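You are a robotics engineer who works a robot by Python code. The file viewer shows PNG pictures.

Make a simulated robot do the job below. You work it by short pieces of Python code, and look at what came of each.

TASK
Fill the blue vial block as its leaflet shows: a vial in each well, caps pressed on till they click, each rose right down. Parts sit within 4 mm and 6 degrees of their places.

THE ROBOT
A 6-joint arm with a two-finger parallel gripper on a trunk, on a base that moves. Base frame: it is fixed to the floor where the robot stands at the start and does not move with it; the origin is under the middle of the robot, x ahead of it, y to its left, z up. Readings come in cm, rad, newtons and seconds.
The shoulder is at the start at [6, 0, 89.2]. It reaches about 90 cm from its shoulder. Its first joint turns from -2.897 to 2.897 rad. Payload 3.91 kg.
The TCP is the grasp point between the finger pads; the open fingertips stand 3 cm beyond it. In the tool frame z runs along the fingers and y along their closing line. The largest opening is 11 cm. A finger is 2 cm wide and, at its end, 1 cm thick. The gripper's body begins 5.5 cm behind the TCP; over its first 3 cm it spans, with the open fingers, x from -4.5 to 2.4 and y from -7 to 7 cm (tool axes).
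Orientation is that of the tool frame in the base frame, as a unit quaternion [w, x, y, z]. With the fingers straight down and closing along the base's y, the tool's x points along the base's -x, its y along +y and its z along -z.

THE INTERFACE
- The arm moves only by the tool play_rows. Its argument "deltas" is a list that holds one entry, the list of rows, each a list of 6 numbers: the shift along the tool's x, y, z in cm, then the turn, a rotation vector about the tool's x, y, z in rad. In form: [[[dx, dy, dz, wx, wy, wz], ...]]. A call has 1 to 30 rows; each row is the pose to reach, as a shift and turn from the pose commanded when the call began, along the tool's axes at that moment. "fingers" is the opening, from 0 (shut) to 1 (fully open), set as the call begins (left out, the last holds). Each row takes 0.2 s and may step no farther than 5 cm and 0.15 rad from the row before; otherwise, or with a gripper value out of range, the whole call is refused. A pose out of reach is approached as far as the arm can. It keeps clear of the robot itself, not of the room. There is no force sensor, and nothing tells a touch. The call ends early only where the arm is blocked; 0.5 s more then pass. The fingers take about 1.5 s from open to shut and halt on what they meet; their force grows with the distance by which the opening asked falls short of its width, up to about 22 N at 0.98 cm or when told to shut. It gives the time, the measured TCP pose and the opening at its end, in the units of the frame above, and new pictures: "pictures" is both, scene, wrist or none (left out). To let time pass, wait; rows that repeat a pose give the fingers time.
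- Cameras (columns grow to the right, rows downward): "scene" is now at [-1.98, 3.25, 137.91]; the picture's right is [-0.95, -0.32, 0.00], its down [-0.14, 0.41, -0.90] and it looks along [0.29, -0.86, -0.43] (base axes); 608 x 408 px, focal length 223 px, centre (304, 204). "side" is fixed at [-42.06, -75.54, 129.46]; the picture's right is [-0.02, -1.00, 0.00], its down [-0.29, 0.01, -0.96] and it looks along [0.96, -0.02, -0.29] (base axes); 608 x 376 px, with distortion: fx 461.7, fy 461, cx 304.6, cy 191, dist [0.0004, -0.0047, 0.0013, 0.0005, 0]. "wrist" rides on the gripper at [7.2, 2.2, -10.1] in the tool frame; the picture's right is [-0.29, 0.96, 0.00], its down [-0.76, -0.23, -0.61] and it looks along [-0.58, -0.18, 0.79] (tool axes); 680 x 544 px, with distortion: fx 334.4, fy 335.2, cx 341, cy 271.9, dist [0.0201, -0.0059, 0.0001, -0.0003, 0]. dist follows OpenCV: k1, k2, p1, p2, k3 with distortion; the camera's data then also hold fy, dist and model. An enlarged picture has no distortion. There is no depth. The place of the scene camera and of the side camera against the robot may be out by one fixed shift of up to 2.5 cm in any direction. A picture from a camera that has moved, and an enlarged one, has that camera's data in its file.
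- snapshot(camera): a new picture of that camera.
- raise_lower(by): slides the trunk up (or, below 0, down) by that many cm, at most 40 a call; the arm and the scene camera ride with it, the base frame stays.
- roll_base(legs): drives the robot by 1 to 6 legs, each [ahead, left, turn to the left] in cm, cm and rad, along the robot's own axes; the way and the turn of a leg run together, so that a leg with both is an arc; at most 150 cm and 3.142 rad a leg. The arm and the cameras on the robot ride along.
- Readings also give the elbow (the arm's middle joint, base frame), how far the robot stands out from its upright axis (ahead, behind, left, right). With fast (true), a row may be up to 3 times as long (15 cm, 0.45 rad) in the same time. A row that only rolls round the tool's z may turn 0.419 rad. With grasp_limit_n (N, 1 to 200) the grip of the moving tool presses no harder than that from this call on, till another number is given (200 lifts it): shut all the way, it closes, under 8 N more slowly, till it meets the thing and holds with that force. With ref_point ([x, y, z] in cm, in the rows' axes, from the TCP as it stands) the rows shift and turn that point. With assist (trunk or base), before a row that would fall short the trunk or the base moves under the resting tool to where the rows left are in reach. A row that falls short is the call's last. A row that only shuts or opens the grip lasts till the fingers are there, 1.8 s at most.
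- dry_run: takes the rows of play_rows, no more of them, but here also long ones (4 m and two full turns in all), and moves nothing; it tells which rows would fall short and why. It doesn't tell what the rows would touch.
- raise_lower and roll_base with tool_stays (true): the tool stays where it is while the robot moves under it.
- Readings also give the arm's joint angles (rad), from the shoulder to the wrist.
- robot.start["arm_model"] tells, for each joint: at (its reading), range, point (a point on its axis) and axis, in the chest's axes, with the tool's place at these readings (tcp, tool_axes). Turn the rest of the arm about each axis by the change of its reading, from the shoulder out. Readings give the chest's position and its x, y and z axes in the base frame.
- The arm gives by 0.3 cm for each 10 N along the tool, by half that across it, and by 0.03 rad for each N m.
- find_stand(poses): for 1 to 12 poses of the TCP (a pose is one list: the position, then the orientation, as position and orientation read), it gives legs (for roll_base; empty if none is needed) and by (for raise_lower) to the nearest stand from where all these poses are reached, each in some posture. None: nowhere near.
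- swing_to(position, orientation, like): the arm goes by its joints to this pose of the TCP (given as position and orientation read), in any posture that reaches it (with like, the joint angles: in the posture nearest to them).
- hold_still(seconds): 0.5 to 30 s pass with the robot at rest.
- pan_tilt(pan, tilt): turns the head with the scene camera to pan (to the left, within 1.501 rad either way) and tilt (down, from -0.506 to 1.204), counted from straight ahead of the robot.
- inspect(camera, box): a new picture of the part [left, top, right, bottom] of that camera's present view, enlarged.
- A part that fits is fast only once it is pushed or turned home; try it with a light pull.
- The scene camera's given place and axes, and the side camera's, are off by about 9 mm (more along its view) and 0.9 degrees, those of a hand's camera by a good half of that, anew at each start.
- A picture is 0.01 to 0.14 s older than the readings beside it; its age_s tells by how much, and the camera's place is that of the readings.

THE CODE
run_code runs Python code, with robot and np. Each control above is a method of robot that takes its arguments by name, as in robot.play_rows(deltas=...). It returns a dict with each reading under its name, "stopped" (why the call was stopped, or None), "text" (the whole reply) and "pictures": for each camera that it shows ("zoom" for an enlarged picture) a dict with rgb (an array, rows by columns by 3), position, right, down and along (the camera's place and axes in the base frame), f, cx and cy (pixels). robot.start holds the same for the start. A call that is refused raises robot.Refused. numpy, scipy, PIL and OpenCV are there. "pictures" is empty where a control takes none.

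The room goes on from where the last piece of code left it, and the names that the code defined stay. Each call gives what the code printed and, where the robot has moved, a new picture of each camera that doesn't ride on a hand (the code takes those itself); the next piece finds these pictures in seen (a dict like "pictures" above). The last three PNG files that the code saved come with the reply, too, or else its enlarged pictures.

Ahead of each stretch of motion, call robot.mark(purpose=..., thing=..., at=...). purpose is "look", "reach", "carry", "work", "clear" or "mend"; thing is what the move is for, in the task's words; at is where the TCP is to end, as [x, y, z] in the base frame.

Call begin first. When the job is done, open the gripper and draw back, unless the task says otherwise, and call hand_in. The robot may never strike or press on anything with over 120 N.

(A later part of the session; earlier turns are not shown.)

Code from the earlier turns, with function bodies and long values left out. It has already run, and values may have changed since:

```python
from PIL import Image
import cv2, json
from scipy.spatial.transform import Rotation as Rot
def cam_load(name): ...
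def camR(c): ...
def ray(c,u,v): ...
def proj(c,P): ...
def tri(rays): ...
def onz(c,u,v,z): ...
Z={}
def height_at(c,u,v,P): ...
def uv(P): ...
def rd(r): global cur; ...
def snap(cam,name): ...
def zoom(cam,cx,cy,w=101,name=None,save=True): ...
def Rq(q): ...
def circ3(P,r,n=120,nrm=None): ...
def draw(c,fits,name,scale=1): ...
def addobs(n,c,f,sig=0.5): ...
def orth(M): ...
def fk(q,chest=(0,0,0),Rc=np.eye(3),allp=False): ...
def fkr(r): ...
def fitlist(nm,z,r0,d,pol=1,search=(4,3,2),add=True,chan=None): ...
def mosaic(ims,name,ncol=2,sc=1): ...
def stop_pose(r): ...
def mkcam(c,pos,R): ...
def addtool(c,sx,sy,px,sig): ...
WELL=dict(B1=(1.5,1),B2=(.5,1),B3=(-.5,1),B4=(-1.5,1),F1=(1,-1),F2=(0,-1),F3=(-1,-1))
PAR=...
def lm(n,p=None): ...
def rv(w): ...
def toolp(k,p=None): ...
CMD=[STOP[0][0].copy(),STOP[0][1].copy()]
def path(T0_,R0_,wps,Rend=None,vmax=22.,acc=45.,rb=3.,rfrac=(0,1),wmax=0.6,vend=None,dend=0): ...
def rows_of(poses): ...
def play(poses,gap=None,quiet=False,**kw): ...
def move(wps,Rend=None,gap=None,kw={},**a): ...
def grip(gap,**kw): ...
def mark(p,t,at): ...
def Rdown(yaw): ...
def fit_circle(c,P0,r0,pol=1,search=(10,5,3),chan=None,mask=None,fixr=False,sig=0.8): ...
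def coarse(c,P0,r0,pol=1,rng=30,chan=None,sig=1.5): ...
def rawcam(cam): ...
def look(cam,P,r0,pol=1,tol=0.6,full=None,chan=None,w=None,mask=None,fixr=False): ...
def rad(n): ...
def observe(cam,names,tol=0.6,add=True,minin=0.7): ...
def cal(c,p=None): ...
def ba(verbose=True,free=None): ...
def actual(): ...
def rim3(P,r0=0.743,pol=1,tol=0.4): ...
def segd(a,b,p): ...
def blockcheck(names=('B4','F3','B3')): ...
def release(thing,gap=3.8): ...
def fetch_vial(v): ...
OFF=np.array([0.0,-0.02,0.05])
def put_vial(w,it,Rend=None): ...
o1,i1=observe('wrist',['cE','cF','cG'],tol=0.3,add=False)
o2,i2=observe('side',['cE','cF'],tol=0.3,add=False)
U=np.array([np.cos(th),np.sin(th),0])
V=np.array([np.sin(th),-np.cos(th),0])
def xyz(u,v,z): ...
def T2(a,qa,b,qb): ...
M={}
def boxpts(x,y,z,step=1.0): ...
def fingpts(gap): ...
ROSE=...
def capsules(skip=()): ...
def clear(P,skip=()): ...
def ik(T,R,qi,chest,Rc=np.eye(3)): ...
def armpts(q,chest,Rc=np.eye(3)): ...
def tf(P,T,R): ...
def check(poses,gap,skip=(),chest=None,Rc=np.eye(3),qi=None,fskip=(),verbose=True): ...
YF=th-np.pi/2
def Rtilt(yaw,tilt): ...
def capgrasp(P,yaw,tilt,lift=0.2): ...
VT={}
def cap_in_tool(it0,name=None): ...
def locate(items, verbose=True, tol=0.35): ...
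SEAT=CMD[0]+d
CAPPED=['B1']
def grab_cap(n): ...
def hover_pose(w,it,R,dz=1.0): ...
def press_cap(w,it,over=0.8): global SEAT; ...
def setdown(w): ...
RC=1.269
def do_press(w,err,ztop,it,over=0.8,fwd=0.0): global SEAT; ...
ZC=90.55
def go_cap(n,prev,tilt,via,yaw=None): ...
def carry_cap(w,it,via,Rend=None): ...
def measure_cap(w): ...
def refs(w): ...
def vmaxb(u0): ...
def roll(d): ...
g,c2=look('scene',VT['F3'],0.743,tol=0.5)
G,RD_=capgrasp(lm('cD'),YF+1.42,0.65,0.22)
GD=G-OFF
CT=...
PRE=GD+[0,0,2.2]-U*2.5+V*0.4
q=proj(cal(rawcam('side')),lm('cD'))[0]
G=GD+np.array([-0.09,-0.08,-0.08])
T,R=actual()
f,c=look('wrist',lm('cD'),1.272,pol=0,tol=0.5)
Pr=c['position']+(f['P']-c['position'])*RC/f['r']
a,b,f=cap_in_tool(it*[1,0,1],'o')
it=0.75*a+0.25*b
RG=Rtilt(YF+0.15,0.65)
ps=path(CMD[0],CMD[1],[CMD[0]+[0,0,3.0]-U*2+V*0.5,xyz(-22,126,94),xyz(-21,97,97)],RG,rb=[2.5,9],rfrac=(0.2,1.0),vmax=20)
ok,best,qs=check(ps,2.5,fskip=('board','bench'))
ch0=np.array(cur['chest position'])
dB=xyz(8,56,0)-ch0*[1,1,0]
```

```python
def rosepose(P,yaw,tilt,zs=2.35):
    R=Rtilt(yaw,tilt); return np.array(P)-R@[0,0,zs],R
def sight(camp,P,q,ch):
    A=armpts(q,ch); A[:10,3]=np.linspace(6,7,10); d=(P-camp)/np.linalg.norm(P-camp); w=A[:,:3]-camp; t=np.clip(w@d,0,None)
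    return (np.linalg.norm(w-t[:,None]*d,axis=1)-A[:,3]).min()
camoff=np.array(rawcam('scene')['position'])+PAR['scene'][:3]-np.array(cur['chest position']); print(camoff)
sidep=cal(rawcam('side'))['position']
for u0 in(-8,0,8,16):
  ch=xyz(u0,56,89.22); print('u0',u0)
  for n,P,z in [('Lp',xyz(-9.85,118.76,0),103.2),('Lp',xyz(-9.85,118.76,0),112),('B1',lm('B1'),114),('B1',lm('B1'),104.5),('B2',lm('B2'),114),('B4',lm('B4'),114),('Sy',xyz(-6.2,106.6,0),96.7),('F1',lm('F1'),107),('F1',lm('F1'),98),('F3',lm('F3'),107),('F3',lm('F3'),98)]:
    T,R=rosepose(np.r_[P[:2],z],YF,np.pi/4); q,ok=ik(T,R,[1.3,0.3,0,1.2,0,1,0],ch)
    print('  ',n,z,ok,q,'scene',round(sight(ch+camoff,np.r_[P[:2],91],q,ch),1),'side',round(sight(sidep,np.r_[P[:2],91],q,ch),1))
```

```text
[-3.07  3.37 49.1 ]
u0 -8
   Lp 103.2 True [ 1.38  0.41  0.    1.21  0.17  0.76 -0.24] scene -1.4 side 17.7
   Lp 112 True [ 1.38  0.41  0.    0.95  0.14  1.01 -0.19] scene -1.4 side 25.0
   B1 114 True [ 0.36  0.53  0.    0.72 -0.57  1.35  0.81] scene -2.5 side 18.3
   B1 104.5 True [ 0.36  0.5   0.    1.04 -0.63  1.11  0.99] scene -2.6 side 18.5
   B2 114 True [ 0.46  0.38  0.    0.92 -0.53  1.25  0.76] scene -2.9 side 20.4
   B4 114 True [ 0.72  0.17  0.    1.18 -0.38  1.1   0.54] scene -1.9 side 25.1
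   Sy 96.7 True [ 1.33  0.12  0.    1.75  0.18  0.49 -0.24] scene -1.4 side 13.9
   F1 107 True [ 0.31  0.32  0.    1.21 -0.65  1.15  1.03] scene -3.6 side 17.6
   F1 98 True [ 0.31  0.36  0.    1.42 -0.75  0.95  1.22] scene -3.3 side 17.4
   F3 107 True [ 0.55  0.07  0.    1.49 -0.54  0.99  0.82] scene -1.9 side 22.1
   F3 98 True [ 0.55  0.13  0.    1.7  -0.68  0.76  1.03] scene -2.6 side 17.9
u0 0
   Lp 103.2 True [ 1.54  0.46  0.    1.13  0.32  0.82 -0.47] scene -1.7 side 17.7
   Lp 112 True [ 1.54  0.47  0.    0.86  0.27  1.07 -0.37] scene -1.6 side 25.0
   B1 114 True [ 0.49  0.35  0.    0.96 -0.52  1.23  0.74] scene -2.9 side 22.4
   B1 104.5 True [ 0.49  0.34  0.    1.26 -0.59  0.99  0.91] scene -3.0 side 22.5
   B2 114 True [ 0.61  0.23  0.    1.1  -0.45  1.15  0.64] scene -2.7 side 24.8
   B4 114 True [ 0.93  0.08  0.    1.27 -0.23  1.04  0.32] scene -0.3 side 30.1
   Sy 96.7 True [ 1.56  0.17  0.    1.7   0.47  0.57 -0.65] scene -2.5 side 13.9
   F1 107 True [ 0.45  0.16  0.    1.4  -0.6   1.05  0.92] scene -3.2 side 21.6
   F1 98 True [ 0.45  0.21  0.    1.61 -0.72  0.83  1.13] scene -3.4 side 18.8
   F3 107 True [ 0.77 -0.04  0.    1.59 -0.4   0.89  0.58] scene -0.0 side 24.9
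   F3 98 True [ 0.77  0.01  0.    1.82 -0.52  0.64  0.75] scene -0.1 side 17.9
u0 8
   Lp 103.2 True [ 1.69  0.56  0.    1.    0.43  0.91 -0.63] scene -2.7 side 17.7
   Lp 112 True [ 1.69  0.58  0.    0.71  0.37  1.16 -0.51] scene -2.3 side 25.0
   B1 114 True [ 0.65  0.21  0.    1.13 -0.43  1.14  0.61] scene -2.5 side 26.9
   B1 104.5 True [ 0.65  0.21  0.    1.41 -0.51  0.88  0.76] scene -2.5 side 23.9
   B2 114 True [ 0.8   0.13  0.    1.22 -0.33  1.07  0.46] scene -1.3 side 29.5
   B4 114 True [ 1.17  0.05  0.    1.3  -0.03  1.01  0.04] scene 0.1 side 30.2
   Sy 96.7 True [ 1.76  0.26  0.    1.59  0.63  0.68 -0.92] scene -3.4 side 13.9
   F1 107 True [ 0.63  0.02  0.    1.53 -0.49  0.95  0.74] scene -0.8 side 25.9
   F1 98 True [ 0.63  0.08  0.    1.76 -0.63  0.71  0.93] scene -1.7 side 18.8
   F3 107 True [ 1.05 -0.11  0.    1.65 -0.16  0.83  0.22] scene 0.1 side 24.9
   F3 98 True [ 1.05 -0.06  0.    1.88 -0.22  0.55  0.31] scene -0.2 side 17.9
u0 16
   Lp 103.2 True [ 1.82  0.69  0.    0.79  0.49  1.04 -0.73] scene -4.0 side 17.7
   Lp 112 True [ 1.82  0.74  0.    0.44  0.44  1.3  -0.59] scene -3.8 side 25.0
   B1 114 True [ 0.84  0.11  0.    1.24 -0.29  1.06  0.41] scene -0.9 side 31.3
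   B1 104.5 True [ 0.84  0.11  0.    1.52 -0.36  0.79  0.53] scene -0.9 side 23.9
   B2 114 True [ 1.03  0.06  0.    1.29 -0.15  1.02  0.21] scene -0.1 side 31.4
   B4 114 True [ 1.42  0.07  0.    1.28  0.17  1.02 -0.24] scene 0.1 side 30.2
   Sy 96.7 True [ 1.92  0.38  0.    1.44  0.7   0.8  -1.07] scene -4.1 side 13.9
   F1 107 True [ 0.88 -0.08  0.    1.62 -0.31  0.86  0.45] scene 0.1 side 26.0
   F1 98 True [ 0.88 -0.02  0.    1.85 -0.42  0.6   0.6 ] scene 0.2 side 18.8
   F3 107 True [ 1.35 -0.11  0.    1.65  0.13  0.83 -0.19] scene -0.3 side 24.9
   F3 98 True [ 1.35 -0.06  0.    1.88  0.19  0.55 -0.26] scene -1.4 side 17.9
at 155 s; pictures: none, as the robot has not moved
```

```python
RG=Rtilt(YF+0.1,0.65)
ps=path(CMD[0],CMD[1],[CMD[0]+[0,0,3.0]-U*2+V*0.5,xyz(-22,126,94),xyz(-21,98.5,97)],RG,rb=[2.5,9],rfrac=(0.2,1.0),vmax=20)
ok,best,qs=check(ps,2.5,fskip=('board','bench')); assert ok and min(v[0] for v in best.values())>1.3
ch0=np.array(cur['chest position']); dB=xyz(12,55.8,0)-ch0*[1,1,0]
for s in np.linspace(0,1,13):
    ok,best,_=check([(ps[-1][0]+s*dB,RG)],2.5,chest=ch0+s*dB,qi=qs[-1],verbose=False); assert min(v[0] for v in best.values())>2.5
mark('carry','cap',hover_pose('F3',it,RG)-[0,0,1])
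play(ps)
roll(dB)
a,b,f=cap_in_tool(it); print('held',a,b,round(f['inl'],2))
T,R=locate([(CT[w],0.742,0) for w in ['F2','B4','B3']]+[(VT['F3'],0.743,1)],tol=0.5); print('actual-cmd',T-CMD[0],Rot.from_matrix(R@CMD[1].T).as_rotvec()*1e3)
p=snap('wrist','w')
```

```text
ok {'fing': (5.0, 'Lh', 0), 'body': (1.8, 'Lpleaf', 1), 'cam': (6.5, 'board', 0), 'arm': (3.5, 'Lpleaf', 0)} q [ 1.34 -0.06  0.    1.91  0.23  0.67 -0.37] maxstep 0.21
k 78 t 159.5 rows 17 cmd [ 15.17 -99.56  97.  ] read-cmd [-0.13 -0.08 -0.02] fk-cmd [-0.1   0.09 -0.05] rot [-7.5 -6.  -1.6] gap 2.34 
time_s: 161.9
position: [48.25, -84.49, 96.99]
orientation: [0.276, 0.501, 0.803, -0.171]
finger_gap: 2.34
joint angles: [1.346, -0.065, 0.0, 1.915, 0.237, 0.66, -0.375]
elbow: [35.96, -42.6, 125.3]
trunk travel left (down, up): [-33.2, 25.8]
robot x, y, heading: [31.14, -47.51, 0.001]
stands out: [29.6, 29.6, 29.6, 40.0]
chest position: [31.04, -47.74, 89.24]
chest axes: [[1.0, -0.0043, 0.0004], [0.0043, 1.0, 0.0], [-0.0004, 0.0, 1.0]]
head pan, tilt: [-1.248, 0.443]
base uv [12.16 55.63 89.24] tcp uv [15.4  96.13 97.06]
held [0.22 0.02 2.22] [0.34 0.05 2.02] 0.54
locate n 3 corr [0.07 0.01 0.02] [ 1.7  1.  -0.3] res 0.6
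actual-cmd [-0.04  0.02 -0.02] [-5.81 -4.97 -1.86]
at 162 s; pictures: scene, side, w.png
```

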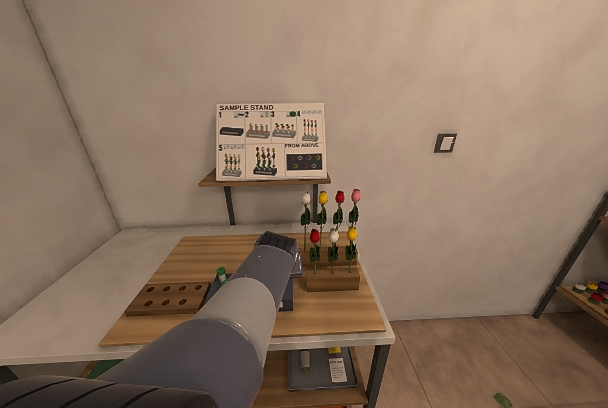

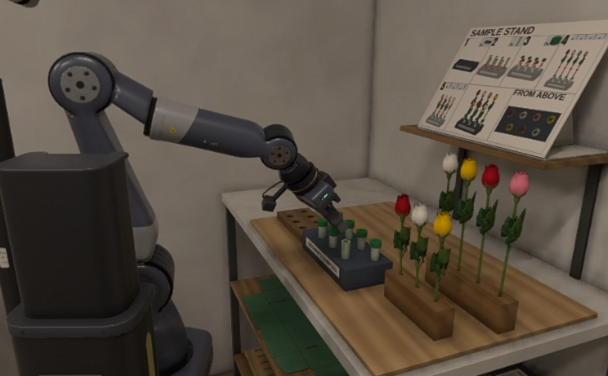

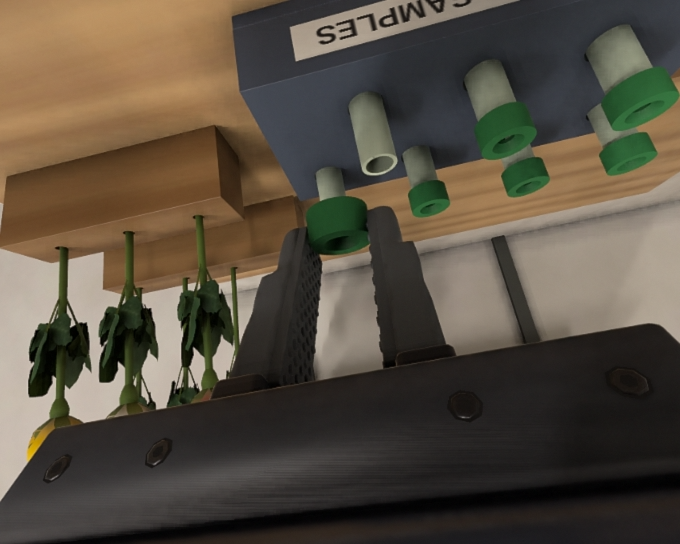

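```python
H=hover_pose('F3',it,RG)
ps=path(CMD[0],CMD[1],[np.r_[H[:2],H[2]+1.8],H],RG,rb=1.6); ok,best,qs=check(ps,2.5,fskip=('board','bench')); assert ok and min(v[0] for v in best.values())>0.3
play(ps)
T,R=locate(refs('F3')+[(VT['F3'],0.743,1)]); a,b,f=cap_in_tool(it,'o'); Pc=T+R@a; print(a,b,f['inl'],'cap top',Pc,'vial',VT['F3'])
q=proj(cal(rawcam('side')),VT['F3'])[0]; p=zoom('side',q[0],q[1]-3,w=60,name='s_z'); c=cal(p); im=p['rgb'].copy()
for dz in (0,1.4):
    for q in proj(c,circ3(Pc-[0,0,dz],1.272,40)): cv2.circle(im,(int(q[0]),int(q[1])),0,(255,0,0),-1)
Image.fromarray(cv2.resize(im[100:280,200:420],None,fx=4,fy=4,interpolation=cv2.INTER_CUBIC)).save('s_z.png')
```

```text
ok {'fing': (0.9, 'F3', 3), 'body': (7.4, 'Srbloom', 3), 'cam': (13.1, 'F3', 3), 'arm': (16.3, 'Srbloom', 3)} q [ 1.25  0.06  0.    1.89  0.16  0.55 -0.25] maxstep 0.07
k 80 t 163.2 rows 4 cmd [ 51.84 -86.67  94.25] read-cmd [-0.11 -0.13 -0.01] fk-cmd [-0.05 -0.01  0.04] rot [-8.5 -6.  -5. ] gap 2.34 
locate n 4 corr [ 0.07  0.07 -0.03] [ 1.1  1.7 -1.6] res 1.0
[0.22 0.   2.22] [0.31 0.03 2.07] 0.6166666666666667 cap top [ 52.36 -87.73  92.34] vial [ 52.38 -87.74  90.  ]
at 163 s; pictures: scene, side, o.png, s_z.png
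```

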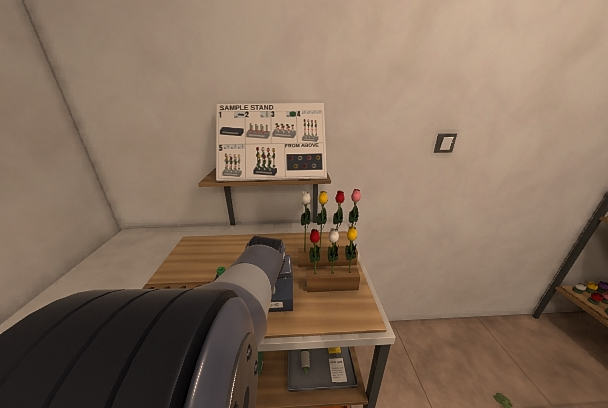

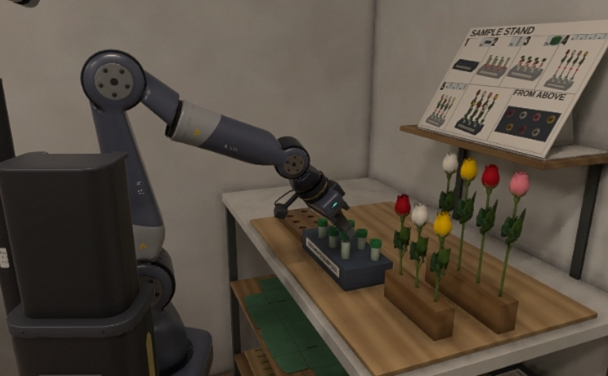

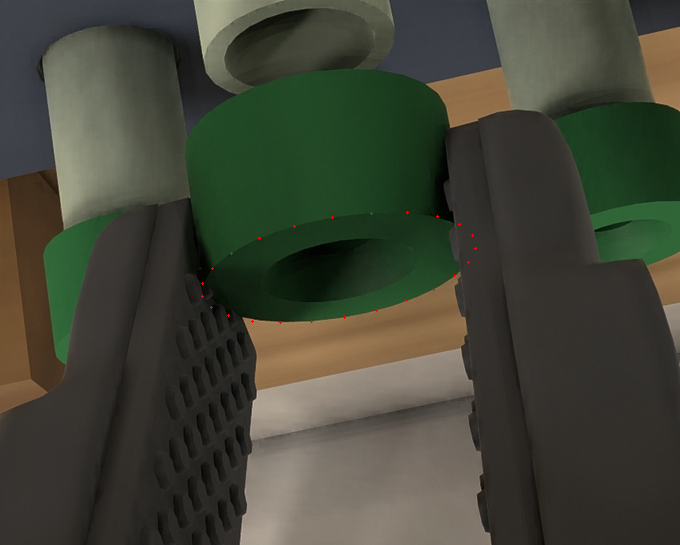

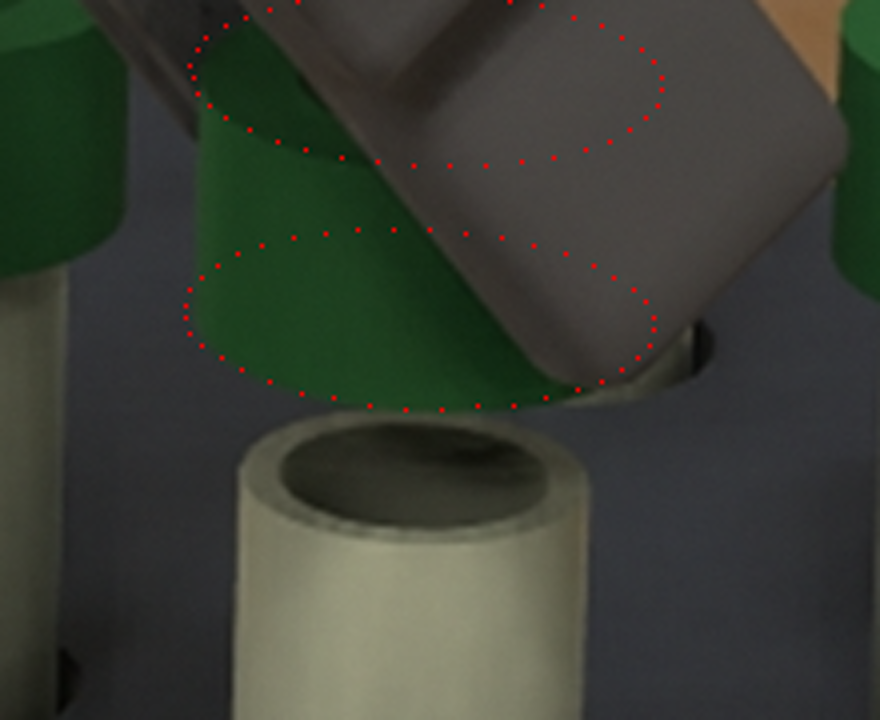

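```python
do_press('F3',(-0.01,-0.03),92.34,it,over=0.75,fwd=0.05)
```

```text
k 81 t 164.4 rows 5 cmd [ 51.88 -86.69  91.71] read-cmd [-0.16 -0.06  0.67] fk-cmd [-0.15  0.06  0.73] rot [-19.6  -8.6  -5.6] gap 2.34 
locate n 2 corr [ 0.12 -0.02  0.  ] [ 0.6  0.7 -1.5] res 0.3
pressed: in tool [ 0.21 -0.    2.23] [0.27 0.02 2.13] cap top [ 52.36 -87.76  90.56] deflection [-0.04 -0.02  0.7 ]
k 82 t 165.2 rows 3 cmd [ 51.85 -86.64  93.56] read-cmd [-0.05  0.   -0.1 ] fk-cmd [-0.1  -0.07 -0.1 ] rot [-6.7 -4.2 -4.8] gap 2.34
at 165 s; pictures: scene, side, o.png
```

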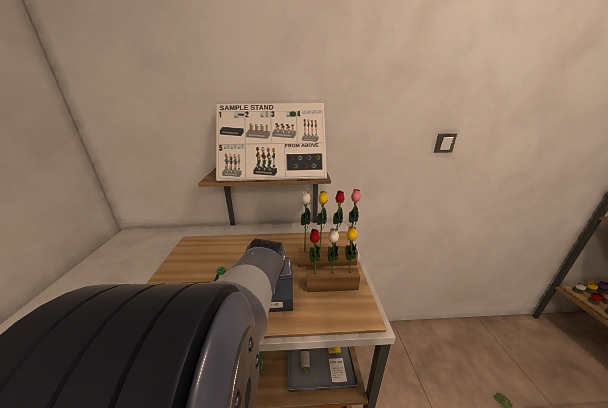

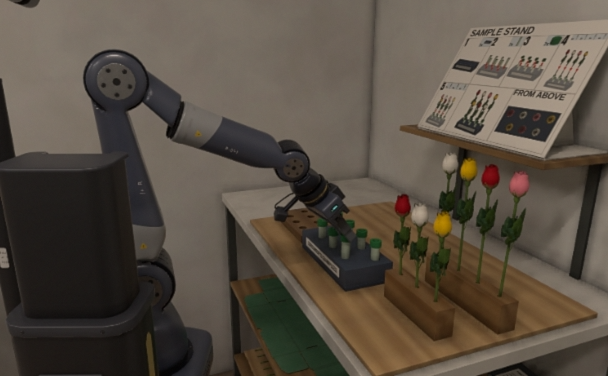

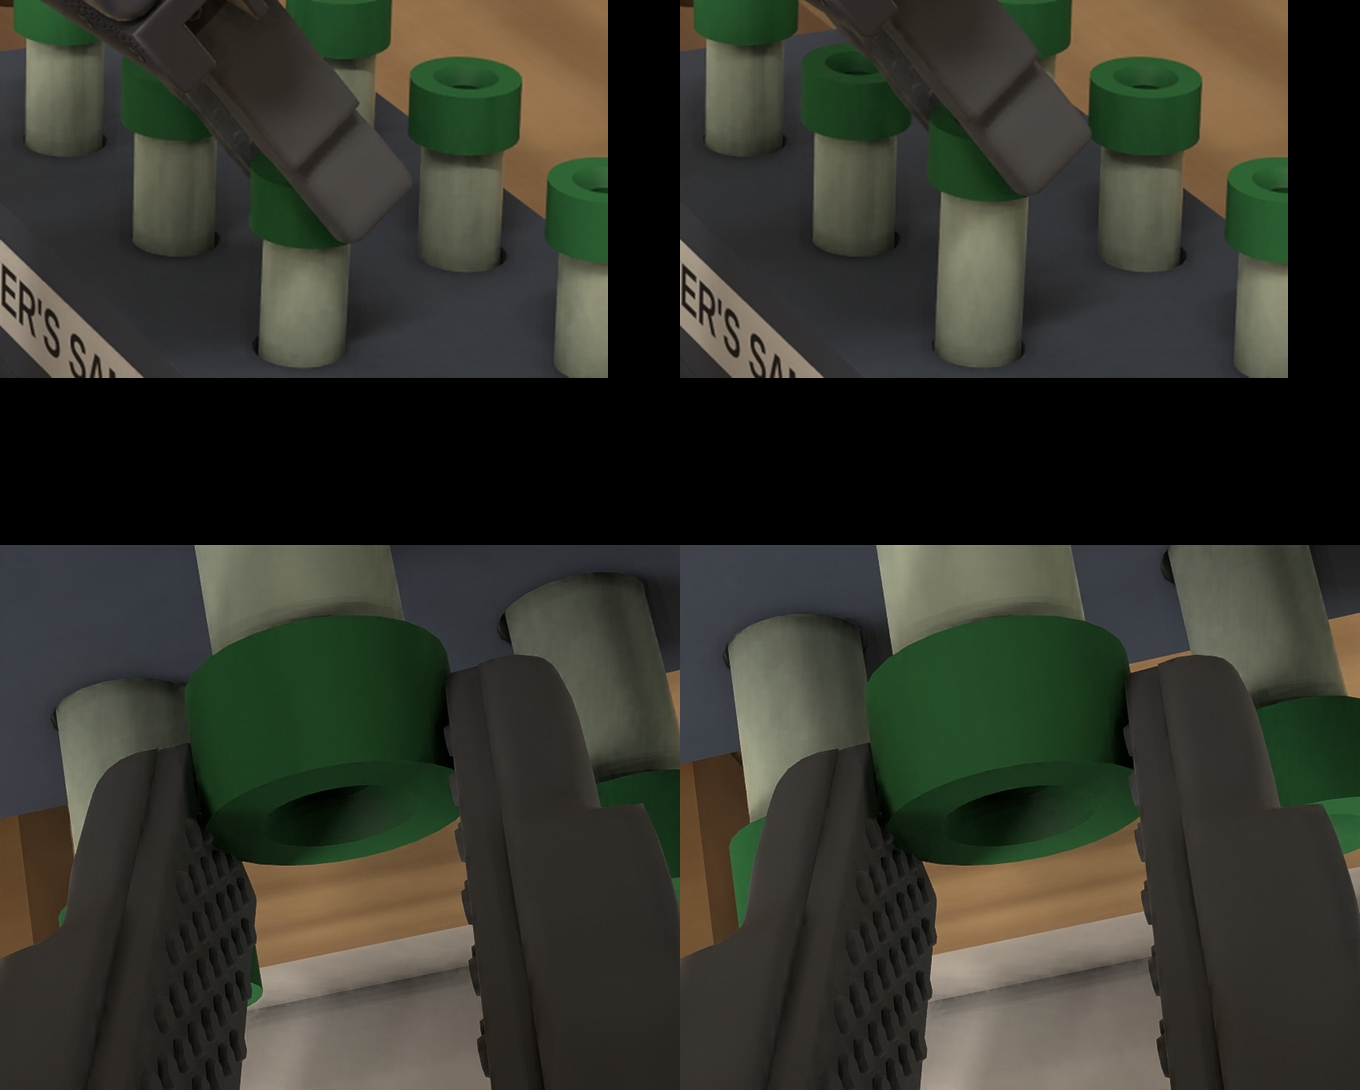

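```python
def ticks(p,base,z0,z1,name=None,up=1):
    c=cal(p); im=p['rgb'].copy()
    if up!=1: im=cv2.resize(im,None,fx=up,fy=up,interpolation=cv2.INTER_CUBIC)
    for z in np.arange(z0,z1+.1,1):
        q=proj(c,np.r_[base[:2],z])[0]*up; cv2.circle(im,(int(q[0]),int(q[1])),1,(255,0,0),-1); cv2.putText(im,str(int(z)),(int(q[0])+5,int(q[1])+3),0,0.3,(255,255,0))
    return im
fs_=cal(rawcam('side')); fc_=cal(rawcam('scene')); ims=[]
for n,z in (('nLr',104),('nSy',97)):
    P=np.r_[M[n][:2],z]
    q=proj(fs_,P)[0]; ims.append(ticks(zoom('side',q[0],q[1],w=110),P,z-8,z+8))
    q=proj(fc_,P)[0]; ims.append(ticks(zoom('scene',q[0],q[1],w=75),P,z-8,z+8))
mosaic(ims,'o')
p=zoom('scene',266,162,w=50,name='c_z')
p=zoom('scene',312,130,w=45,name='c_z2')
```

```text
at 165 s; pictures: o.png, c_z.png, c_z2.png
```

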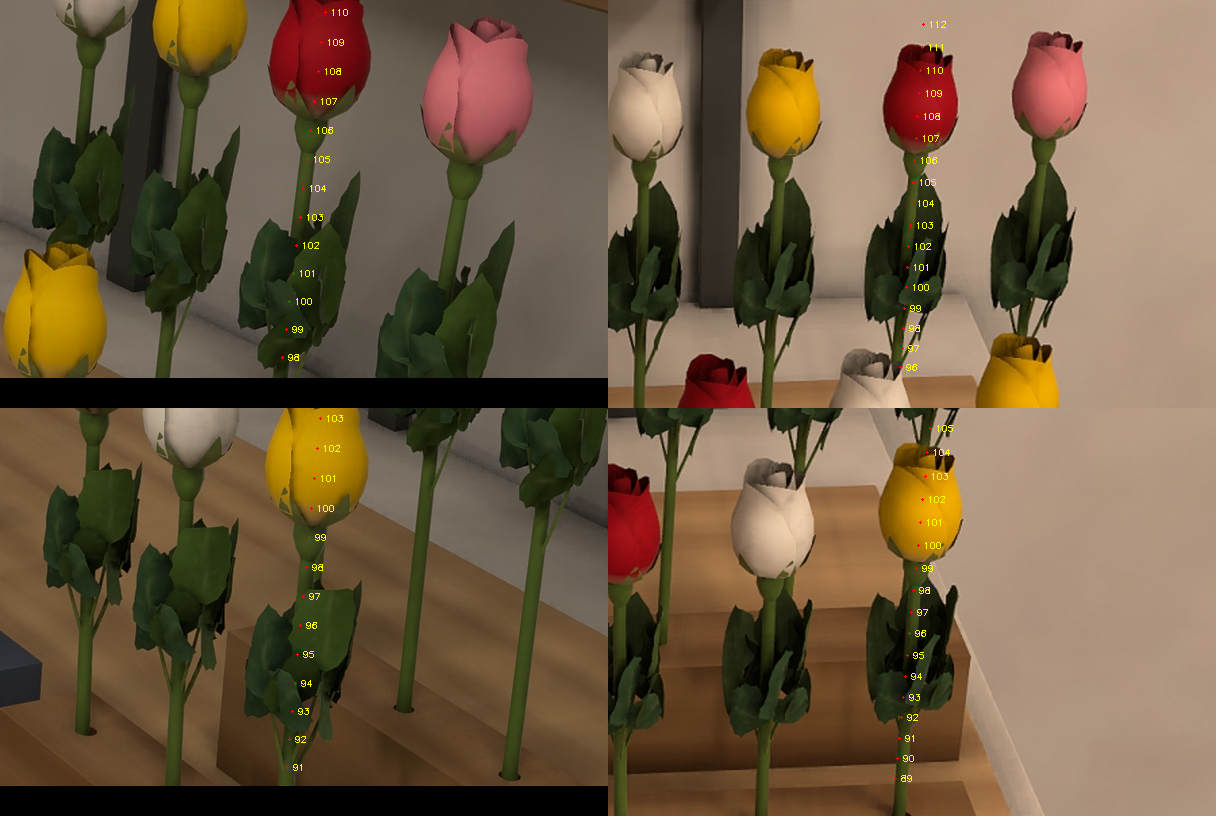

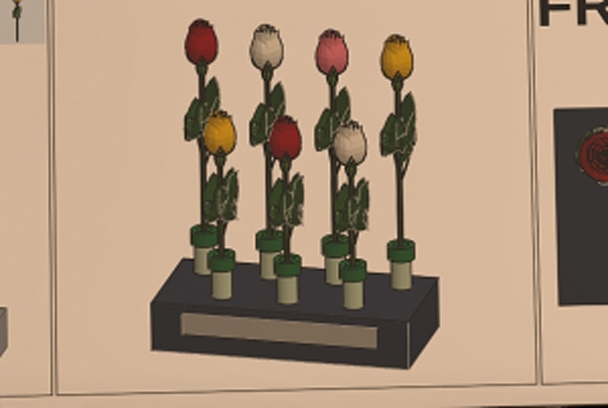

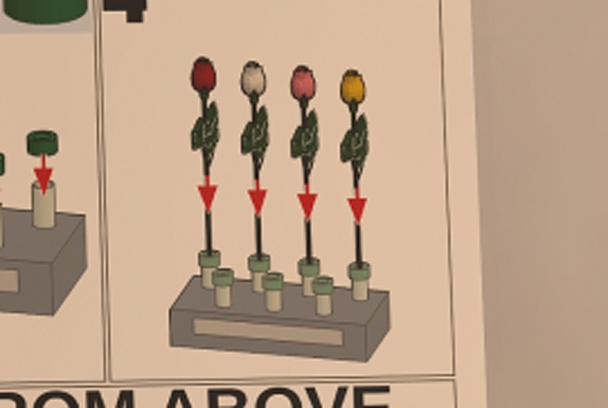

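```python
HOLE={'Lw':7.38,'Ly':1.78,'Lr':-3.82,'Lp':-9.42,'Sr':4.57,'Sw':-1.03,'Sy':-6.63}
TIL=np.pi/4; RR=Rtilt(YF,TIL); OFF=np.array([-0.02,0.0,0.02])
def grasp_of(n):
    a,b,u,v,z=ROSE[n]; zg=103.4 if n[0]=='L' else 96.45
    vg=v+(b-v)*(z-zg)/(z-84.2)
    return rosepose(xyz(HOLE[n],vg,zg),YF,TIL)[0]
G=grasp_of('Lr')-OFF; S0=SEAT-[0,0,0.15]
ps=path(S0,CMD[1],[np.r_[S0[:2],104.0],xyz(8,103,113.5),G-RR[:,2]*7,G],RR,rb=[6,6,4],vend=6,dend=3,rfrac=(0.1,0.7))
ok,best,qs=check(ps,3.2,skip=('F3',),fskip=('Lrstem','Lrleaf','Lrbloom')); print(len(ps)); print(clear(tf(fingpts(3.2),G,RR)))
assert ok and min(v[0] for v in best.values())>0.9
setdown('F3'); release('cap',gap=3.2); mark('reach','long red rose',G); play(ps)
p=snap('wrist','w')
P=M['nLr']-[0,0,2]
q=proj(cal(rawcam('side')),P)[0]; i1=zoom('side',q[0],q[1],w=110)['rgb']
q=proj(cal(rawcam('wrist')),P)[0]; i2=zoom('wrist',q[0],q[1],w=170)['rgb']
mosaic([i1,i2],'o')
```

```text
ok {'fing': (0.3, 'Lyleaf', 14), 'body': (1.7, 'Lybloom', 14), 'cam': (1.3, 'Swbloom', 14), 'arm': (10.5, 'Swbloom', 14)} q [ 1.67  0.52  0.    1.05  0.41  0.89 -0.6 ] maxstep 0.12
15
{'board': 20.993273811042215, 'bench': 22.01327381104221, 'Sh': 17.677183501263688, 'Lh': 15.013273811042211, 'shelf': 12.44083695393358, 'leaflet': 15.2946681340966, 'block': 22.264653843288922, 'rack': 45.56789498494734, 'wall': 31.903882772670684, 'Lwstem': 7.025865182839992, 'Lwbloom': 6.085505803033511, 'Lwleaf': 5.715547716562068, 'Lystem': 1.6289223191856856, 'Lybloom': 1.1992460198836852, 'Lyleaf': 0.27978295881576454, 'Lrstem': 0.5386550447483783, 'Lrbloom': 0.641828021680227, 'Lrleaf': -0.9563873919728143, 'Lpstem': 2.7514408356397113, 'Lpbloom': 2.2586887349538545, 'Lpleaf': 1.2895548832932953, 'Srstem': 11.761901816976511, 'Srbloom': 8.01340545459735, 'Srleaf':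 11.982345227377508, 'Swstem': 10.39275321289596, 'Swbloom': 6.223198658444367, 'Swleaf': 10.814210681675636, 'System': 9.994720128573865, 'Sybloom': 5.822012371482443, 'Syleaf': 10.411828855312919, 'B1': 37.488360824783186, 'B2': 31.90077825125093, 'B3': 26.65951216153431, 'B4': 21.98092144345222, 'F1': 36.57686178317639, 'F2': 31.460576169544897, 'F3': 26.869876573857127}
Traceback (most recent call last):
  File "code59", line 11, in <module>
    assert ok and min(v[0] for v in best.values())>0.9
           ^^^^^^^^^^^^^^^^^^^^^^^^^^^^^^^^^^^^^^^^^^^
AssertionError
at 165 s; pictures: none, as the robot has not moved
```

```python
PRE=G-RR[:,2]*6
ps=path(S0,CMD[1],[np.r_[S0[:2],104.0],xyz(7,104,112.5),PRE],RR,rb=[6,6],rfrac=(0.1,0.8))
ok,best,qs=check(ps,3.4,skip=('F3',)); assert ok and min(v[0] for v in best.values())>0.9
setdown('F3'); release('cap',gap=3.4); mark('reach','long red rose',G); play(ps)
p=snap('wrist','w'); c=cal(rawcam('wrist')); im=p['rgb'].copy()
for n in ['nLw','nLy','nLr','nLp']:
    q=proj(c,M[n])[0]; cv2.circle(im,(int(q[0]),int(q[1])),1,(255,0,0),-1)
Image.fromarray(im).save('w.png')
P=M['nLr']
q=proj(c,P)[0]; p=zoom('wrist',q[0],q[1]-30,w=170); Image.fromarray(ticks(p,P,98,106)).save('o.png')
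```

```text
ok {'fing': (1.5, 'Lrbloom', 11), 'body': (7.2, 'Sybloom', 11), 'cam': (7.2, 'Swbloom', 11), 'arm': (15.8, 'Swbloom', 11)} q [ 1.71  0.4   0.    1.08  0.42  0.98 -0.61] maxstep 0.11
k 83 t 166.0 rows 3 cmd [ 51.85 -86.64  92.26] read-cmd [ 0.05 -0.08  0.2 ] fk-cmd [-0.07 -0.07  0.08] rot [-7.9 -4.5 -3.9] gap 2.34 
k 85 t 170.0 rows 12 cmd [  36.04 -106.14  109.28] read-cmd [-0.11  0.13  0.15] fk-cmd [-0.16  0.15  0.1 ] rot [-8.6 -9.7  1.8] gap 3.4
at 170 s; pictures: scene, side, w.png, o.png
```

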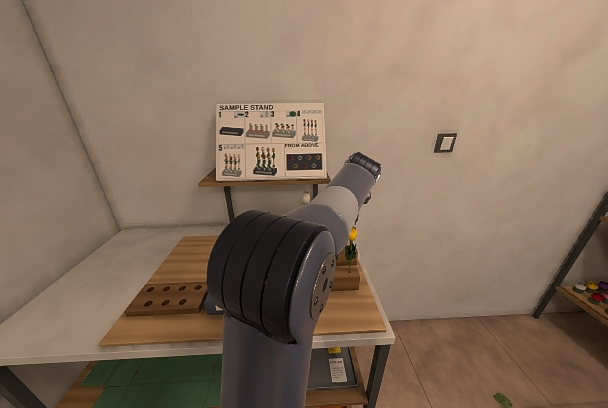

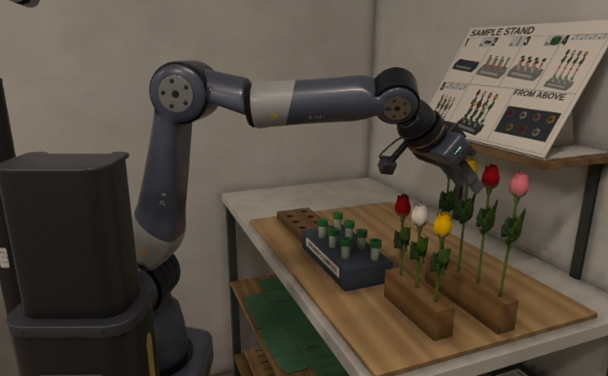

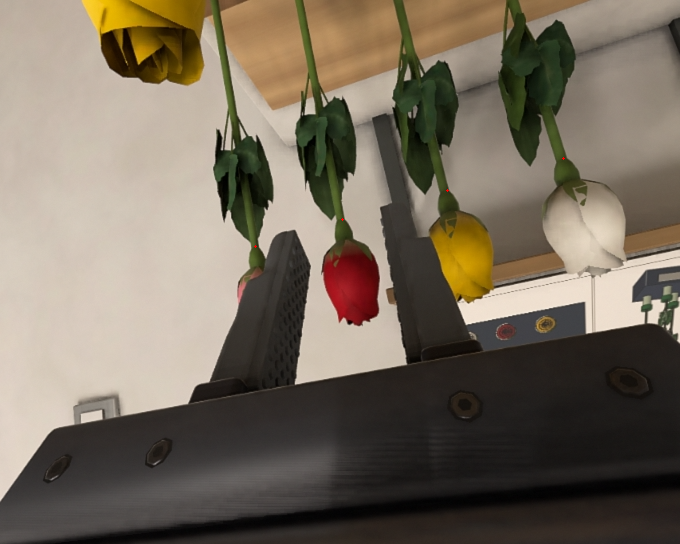

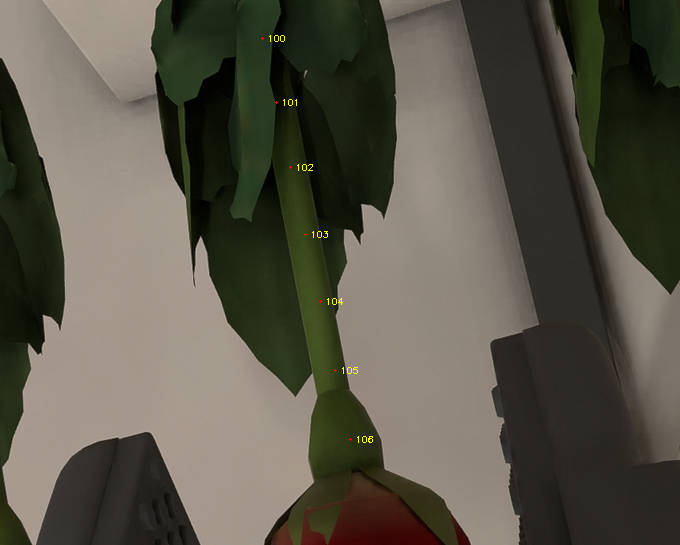

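```python
CMD[1]=rv(np.array([-7.5,-6.5,-1])*1e-3)@CMD[1]; CMD[0]=CMD[0]+[-0.08,0.06,0.07]; OFF=np.zeros(3)
G=grasp_of('Lr')-U*0.06
ps=path(CMD[0],CMD[1],[G],RR,vmax=7); ok,best,qs=check(ps,2.2,fskip=('Lrstem','Lrleaf'))
play(ps,gap=2.2)
def rosepics(P,name='o',w=110):
    q=proj(cal(rawcam('side')),P)[0]; i1=zoom('side',q[0],q[1],w=w)['rgb']
    q=proj(cal(rawcam('wrist')),P)[0]; i2=zoom('wrist',q[0],q[1],w=170)['rgb']
    mosaic([i1,i2],name)
rosepics(M['nLr']-[0,0,1.5])
```

```text
ok {'fing': (0.5, 'Lrbloom', 5), 'body': (1.7, 'Lrbloom', 5), 'cam': (1.3, 'Swbloom', 5), 'arm': (10.5, 'Swbloom', 5)} q [ 1.67  0.52  0.    1.05  0.41  0.89 -0.6 ] maxstep 0.02
k 86 t 171.6 rows 6 cmd [  37.46 -110.13  105.06] read-cmd [-0.15  0.24  0.21] fk-cmd [-0.15  0.21  0.19] rot [-2.6 -3.9  1.7] gap 2.29
at 172 s; pictures: scene, side, o.png
```

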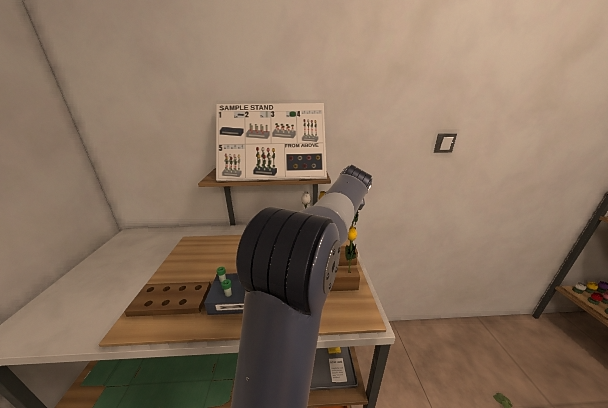

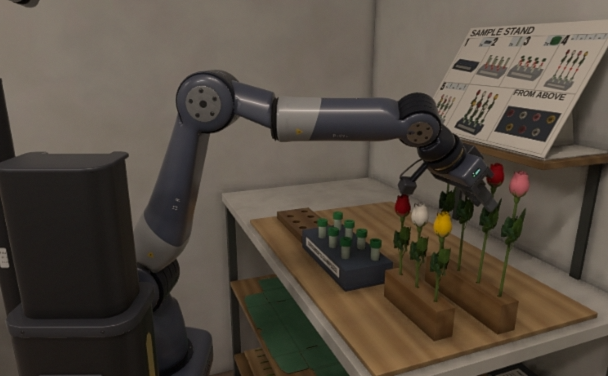

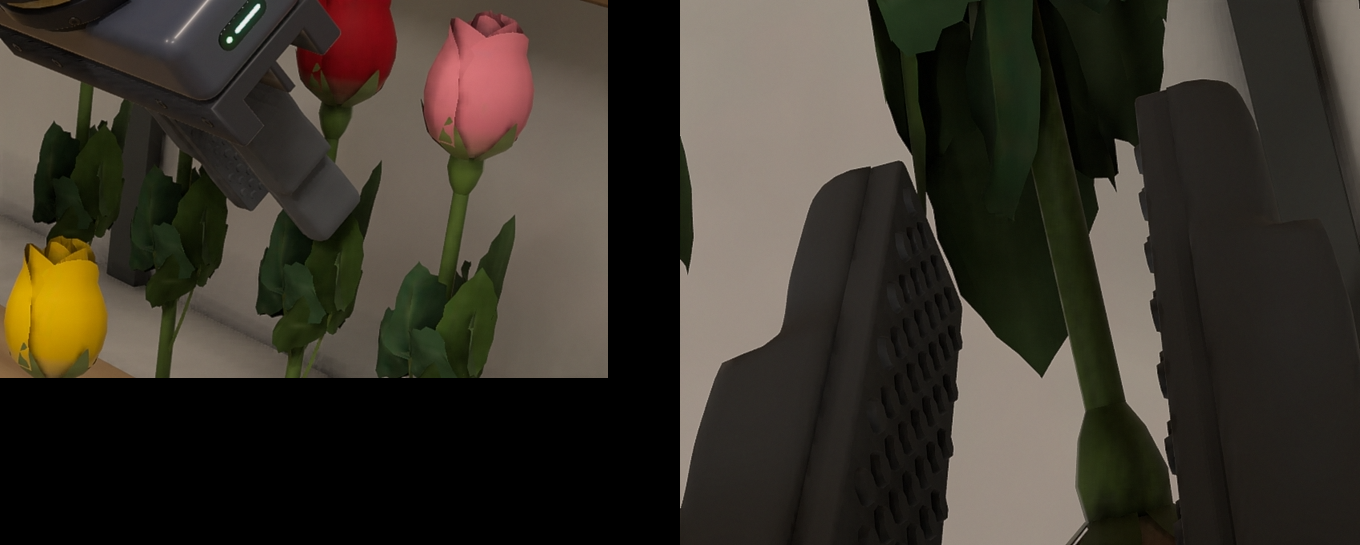

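```python
P=M['nLr']
q=proj(cal(rawcam('side')),P)[0]; p1=zoom('side',q[0],q[1]-5,w=70,name='s_z')
q=proj(cal(rawcam('wrist')),P)[0]; p2=zoom('wrist',q[0],q[1]+10,w=220,name='w_z')
q=proj(cal(rawcam('side')),xyz(-3.8,118.35,88))[0]; p3=zoom('side',q[0],q[1],w=101,name='s_z2')
T,R=actual(); print(uv(T),uv(T+R@[0,0,2.35]))
for nm in ['s_z','w_z']: print(proj(cal(Z[nm]),[P,P+[0,0,3.3]]))
print(proj(cal(p3),[xyz(-3.82,118.35,87.2),M['LFRt'],M['LBRt']]))
```

```text
[ -3.94 116.   105.26] [ -3.93 117.67 103.61]
[[304.11 232.41]
 [322.92  80.24]]
[[339.62 242.14]
 [392.53 497.67]]
[[301.55 211.5 ]
 [442.88 347.47]
 [542.58 320.56]]
at 172 s; pictures: s_z.png, w_z.png, s_z2.png
```

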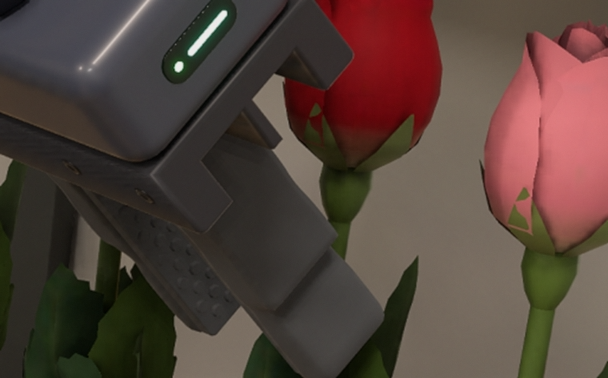

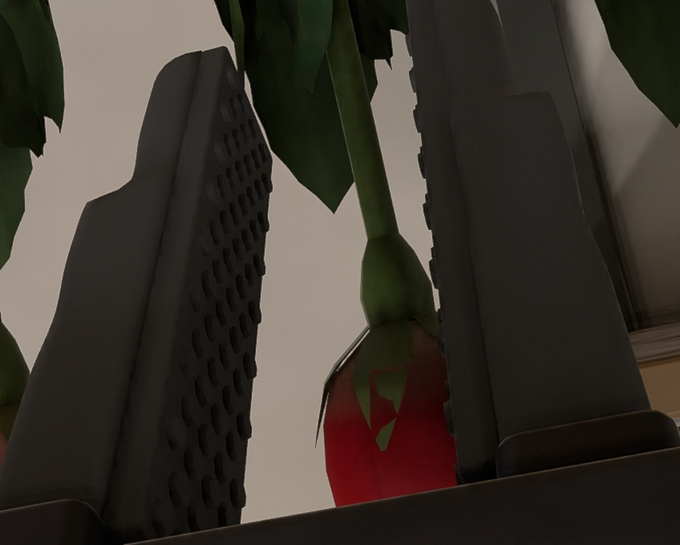

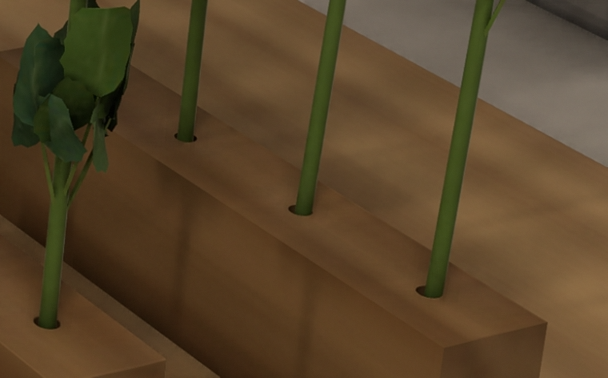

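```python
X,e=T2('s_z',(341,221),'w_z',(383,236)); print('neck now',uv(X),e,'before',uv(M['nLr']))
c=cal(Z['s_z2'])
for n,q in dict(LFRt=(443,347),LBRt=(546,322),oLr=(301,210),oLp=(429,291),oLy=(186,137)).items(): print(n,uv(onz(c,*q,87.2)),uv(M[n]))
print(cur['text'])
```

```text
neck now [ -3.88 119.25 105.25] 0.035713139095013044 before [ -4.28 117.88 105.31]
LFRt [-11.99 116.38  87.2 ] [-12.01 116.36  87.2 ]
LBRt [-12.01 120.33  87.2 ] [-11.9 120.3  87.2]
oLr [ -3.73 118.4   87.2 ] [ -3.8  118.32  87.2 ]
oLp [ -9.29 118.42  87.2 ] [ -9.48 118.32  87.32]
oLy [  1.86 118.4   87.2 ] [  1.87 118.37  87.2 ]
time_s: 171.6
position: [37.31, -109.89, 105.27]
orientation: [0.317, 0.525, 0.759, -0.217]
finger_gap: 2.29
joint angles: [1.667, 0.511, 0.0, 1.051, 0.422, 0.892, -0.613]
elbow: [35.24, -62.7, 122.32]
joints allow a turn about the tool's z of: [3.491, -2.269]
trunk travel left (down, up): [-33.2, 25.8]
robot x, y, heading: [31.13, -47.51, -0.001]
stands out: [29.6, 29.6, 29.6, 65.5]
chest position: [31.03, -47.79, 89.15]
chest axes: [[1.0, -0.0044, 0.0005], [0.0044, 1.0, 0.0001], [-0.0005, -0.0001, 1.0]]
head pan, tilt: [-1.248, 0.443]
at 172 s; pictures: none, as the robot has not moved
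```

```python
B=CMD[0]-RR[:,2]*9
mark('mend','long red rose',B)
move([B],vmax=10)
P=M['nLr']
q=proj(cal(rawcam('side')),P)[0]; p1=zoom('side',q[0],q[1]-5,w=70,name='s_z')
q=proj(cal(rawcam('wrist')),P)[0]; p2=zoom('wrist',q[0],q[1]+10,w=220,name='w_z')
for nm in ['s_z','w_z']: print(proj(cal(Z[nm]),[P,P+[0,0,3.3]]))
```

```text
k 87 t 173.1 rows 6 cmd [  35.21 -104.18  111.43] read-cmd [-0.11  0.11  0.01] fk-cmd [-0.06  0.13 -0.09] rot [ 0.5 -3.5  1.4] gap 2.25 
[[304.11 232.41]
 [322.92  80.24]]
[[339.74 241.09]
 [374.1  399.96]]
at 173 s; pictures: scene, side, s_z.png, w_z.png
```

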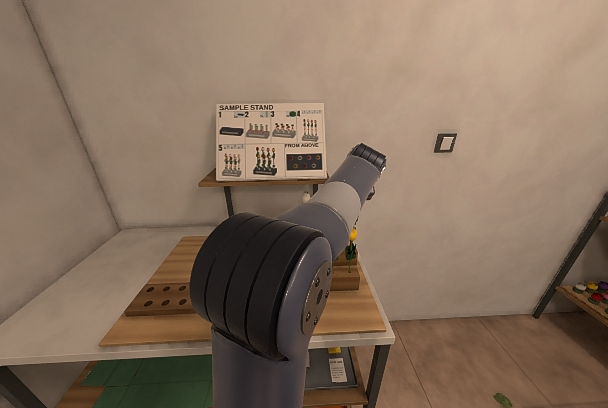

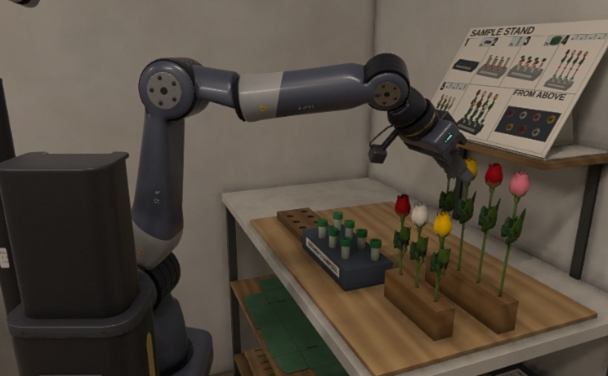

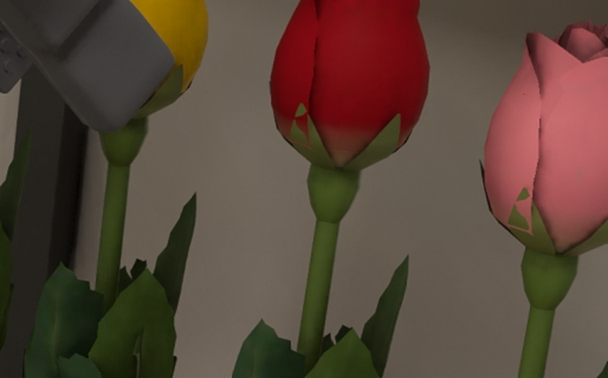

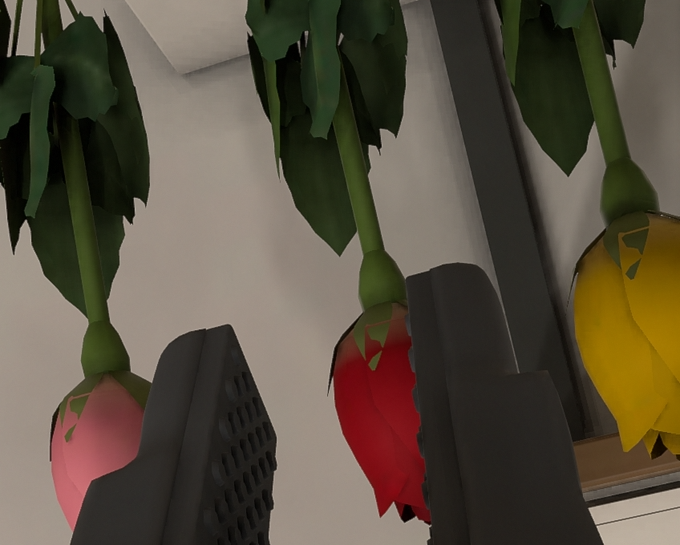

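```python
X,e=T2('s_z',(327,222),'w_z',(374,251)); print('neck now',uv(X),e)
x=uv(X); ROSE['Lr']=(-3.82,118.35,x[0],x[1],105.3)
def capsules(skip=()):
    C={}
    for n,(a,b,u,v,z) in ROSE.items():
        if n in skip: continue
        C[n+'stem']=(u,v,82,z,0.6); C[n+'bloom']=(u+(u-a)*.15,v+(v-b)*.15,z+2.5,z+4.6,1.6)
        C[n+'leaf']=(u,v,z-7,z-3.0,2.1) if n[0]=='L' else (u,v,z-5.5,z-2.5,2.1)
    for w in WELL:
        if w not in skip: p=uv(lm(w)); C[w]=(p[0],p[1],86,89.5,1.3)
    return C
ch0=np.array(cur['chest position']); 
for dz in(16,20,24):
  for tl in (0.22,0.3):
    ch=ch0+[0,0,dz]; o=[]
    for n,P,z in [('Lp',xyz(-9.85,118.8,0),108.6),('Lp',xyz(-9.85,118.8,0),116),('Lr',xyz(-3.8,118.4,0),117),('B1',lm('B1'),120),('B4',lm('B4'),120),('Sy',xyz(-6.2,106.6,0),101.6),('F3',lm('F3'),103),('F3',lm('F3'),113)]:
        T,R=rosepose(np.r_[P[:2],z],YF,tl,1.2); q,ok=ik(T,R,[1.3,0.3,0,1.2,0,1,0],ch); o.append((n,ok,round(q[3],2),round(q[5],2)))
    print(dz,tl,o)
```

```text
neck now [ -3.76 118.99 105.28] 0.013600477609082607
16 0.22 [('Lp', True, np.float64(0.41), np.float64(1.54)), ('Lp', False, np.float64(0.03), np.float64(1.89)), ('Lr', True, np.float64(0.29), np.float64(1.72)), ('B1', True, np.float64(0.98), np.float64(1.51)), ('B4', True, np.float64(1.09), np.float64(1.47)), ('Sy', True, np.float64(1.25), np.float64(1.06)), ('F3', True, np.float64(1.67), np.float64(0.93)), ('F3', True, np.float64(1.47), np.float64(1.23))]
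16 0.3 [('Lp', True, np.float64(0.55), np.float64(1.39)), ('Lp', True, np.float64(0.23), np.float64(1.66)), ('Lr', True, np.float64(0.46), np.float64(1.56)), ('B1', True, np.float64(1.05), np.float64(1.41)), ('B4', True, np.float64(1.16), np.float64(1.36)), ('Sy', True, np.float64(1.32), np.float64(0.96)), ('F3', True, np.float64(1.73), np.float64(0.83)), ('F3', True, np.float64(1.53), np.float64(1.13))]
20 0.22 [('Lp', True, np.float64(0.53), np.float64(1.42)), ('Lp', True, np.float64(0.26), np.float64(1.66)), ('Lr', True, np.float64(0.48), np.float64(1.57)), ('B1', True, np.float64(1.09), np.float64(1.39)), ('B4', True, np.float64(1.2), np.float64(1.35)), ('Sy', True, np.float64(1.31), np.float64(0.96)), ('F3', True, np.float64(1.73), np.float64(0.81)), ('F3', True, np.float64(1.56), np.float64(1.11))]
20 0.3 [('Lp', True, np.float64(0.65), np.float64(1.28)), ('Lp', True, np.float64(0.43), np.float64(1.5)), ('Lr', True, np.float64(0.61), np.float64(1.43)), ('B1', True, np.float64(1.17), np.float64(1.29)), ('B4', True, np.float64(1.27), np.float64(1.25)), ('Sy', True, np.float64(1.37), np.float64(0.86)), ('F3', True, np.float64(1.79), np.float64(0.7)), ('F3', True, np.float64(1.62), np.float64(1.01))]
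24 0.22 [('Lp', True, np.float64(0.62), np.float64(1.31)), ('Lp', True, np.float64(0.43), np.float64(1.52)), ('Lr', True, np.float64(0.61), np.float64(1.44)), ('B1', True, np.float64(1.19), np.float64(1.28)), ('B4', True, np.float64(1.3), np.float64(1.24)), ('Sy', True, np.float64(1.34), np.float64(0.87)), ('F3', True, np.float64(1.77), np.float64(0.69)), ('F3', True, np.float64(1.64), np.float64(0.99))]
24 0.3 [('Lp', True, np.float64(0.73), np.float64(1.18)), ('Lp', True, np.float64(0.56), np.float64(1.38)), ('Lr', True, np.float64(0.73), np.float64(1.31)), ('B1', True, np.float64(1.26), np.float64(1.18)), ('B4', True, np.float64(1.37), np.float64(1.13)), ('Sy', True, np.float64(1.41), np.float64(0.77)), ('F3', True, np.float64(1.83), np.float64(0.58)), ('F3', True, np.float64(1.7), np.float64(0.89))]
at 173 s; pictures: none, as the robot has not moved
```

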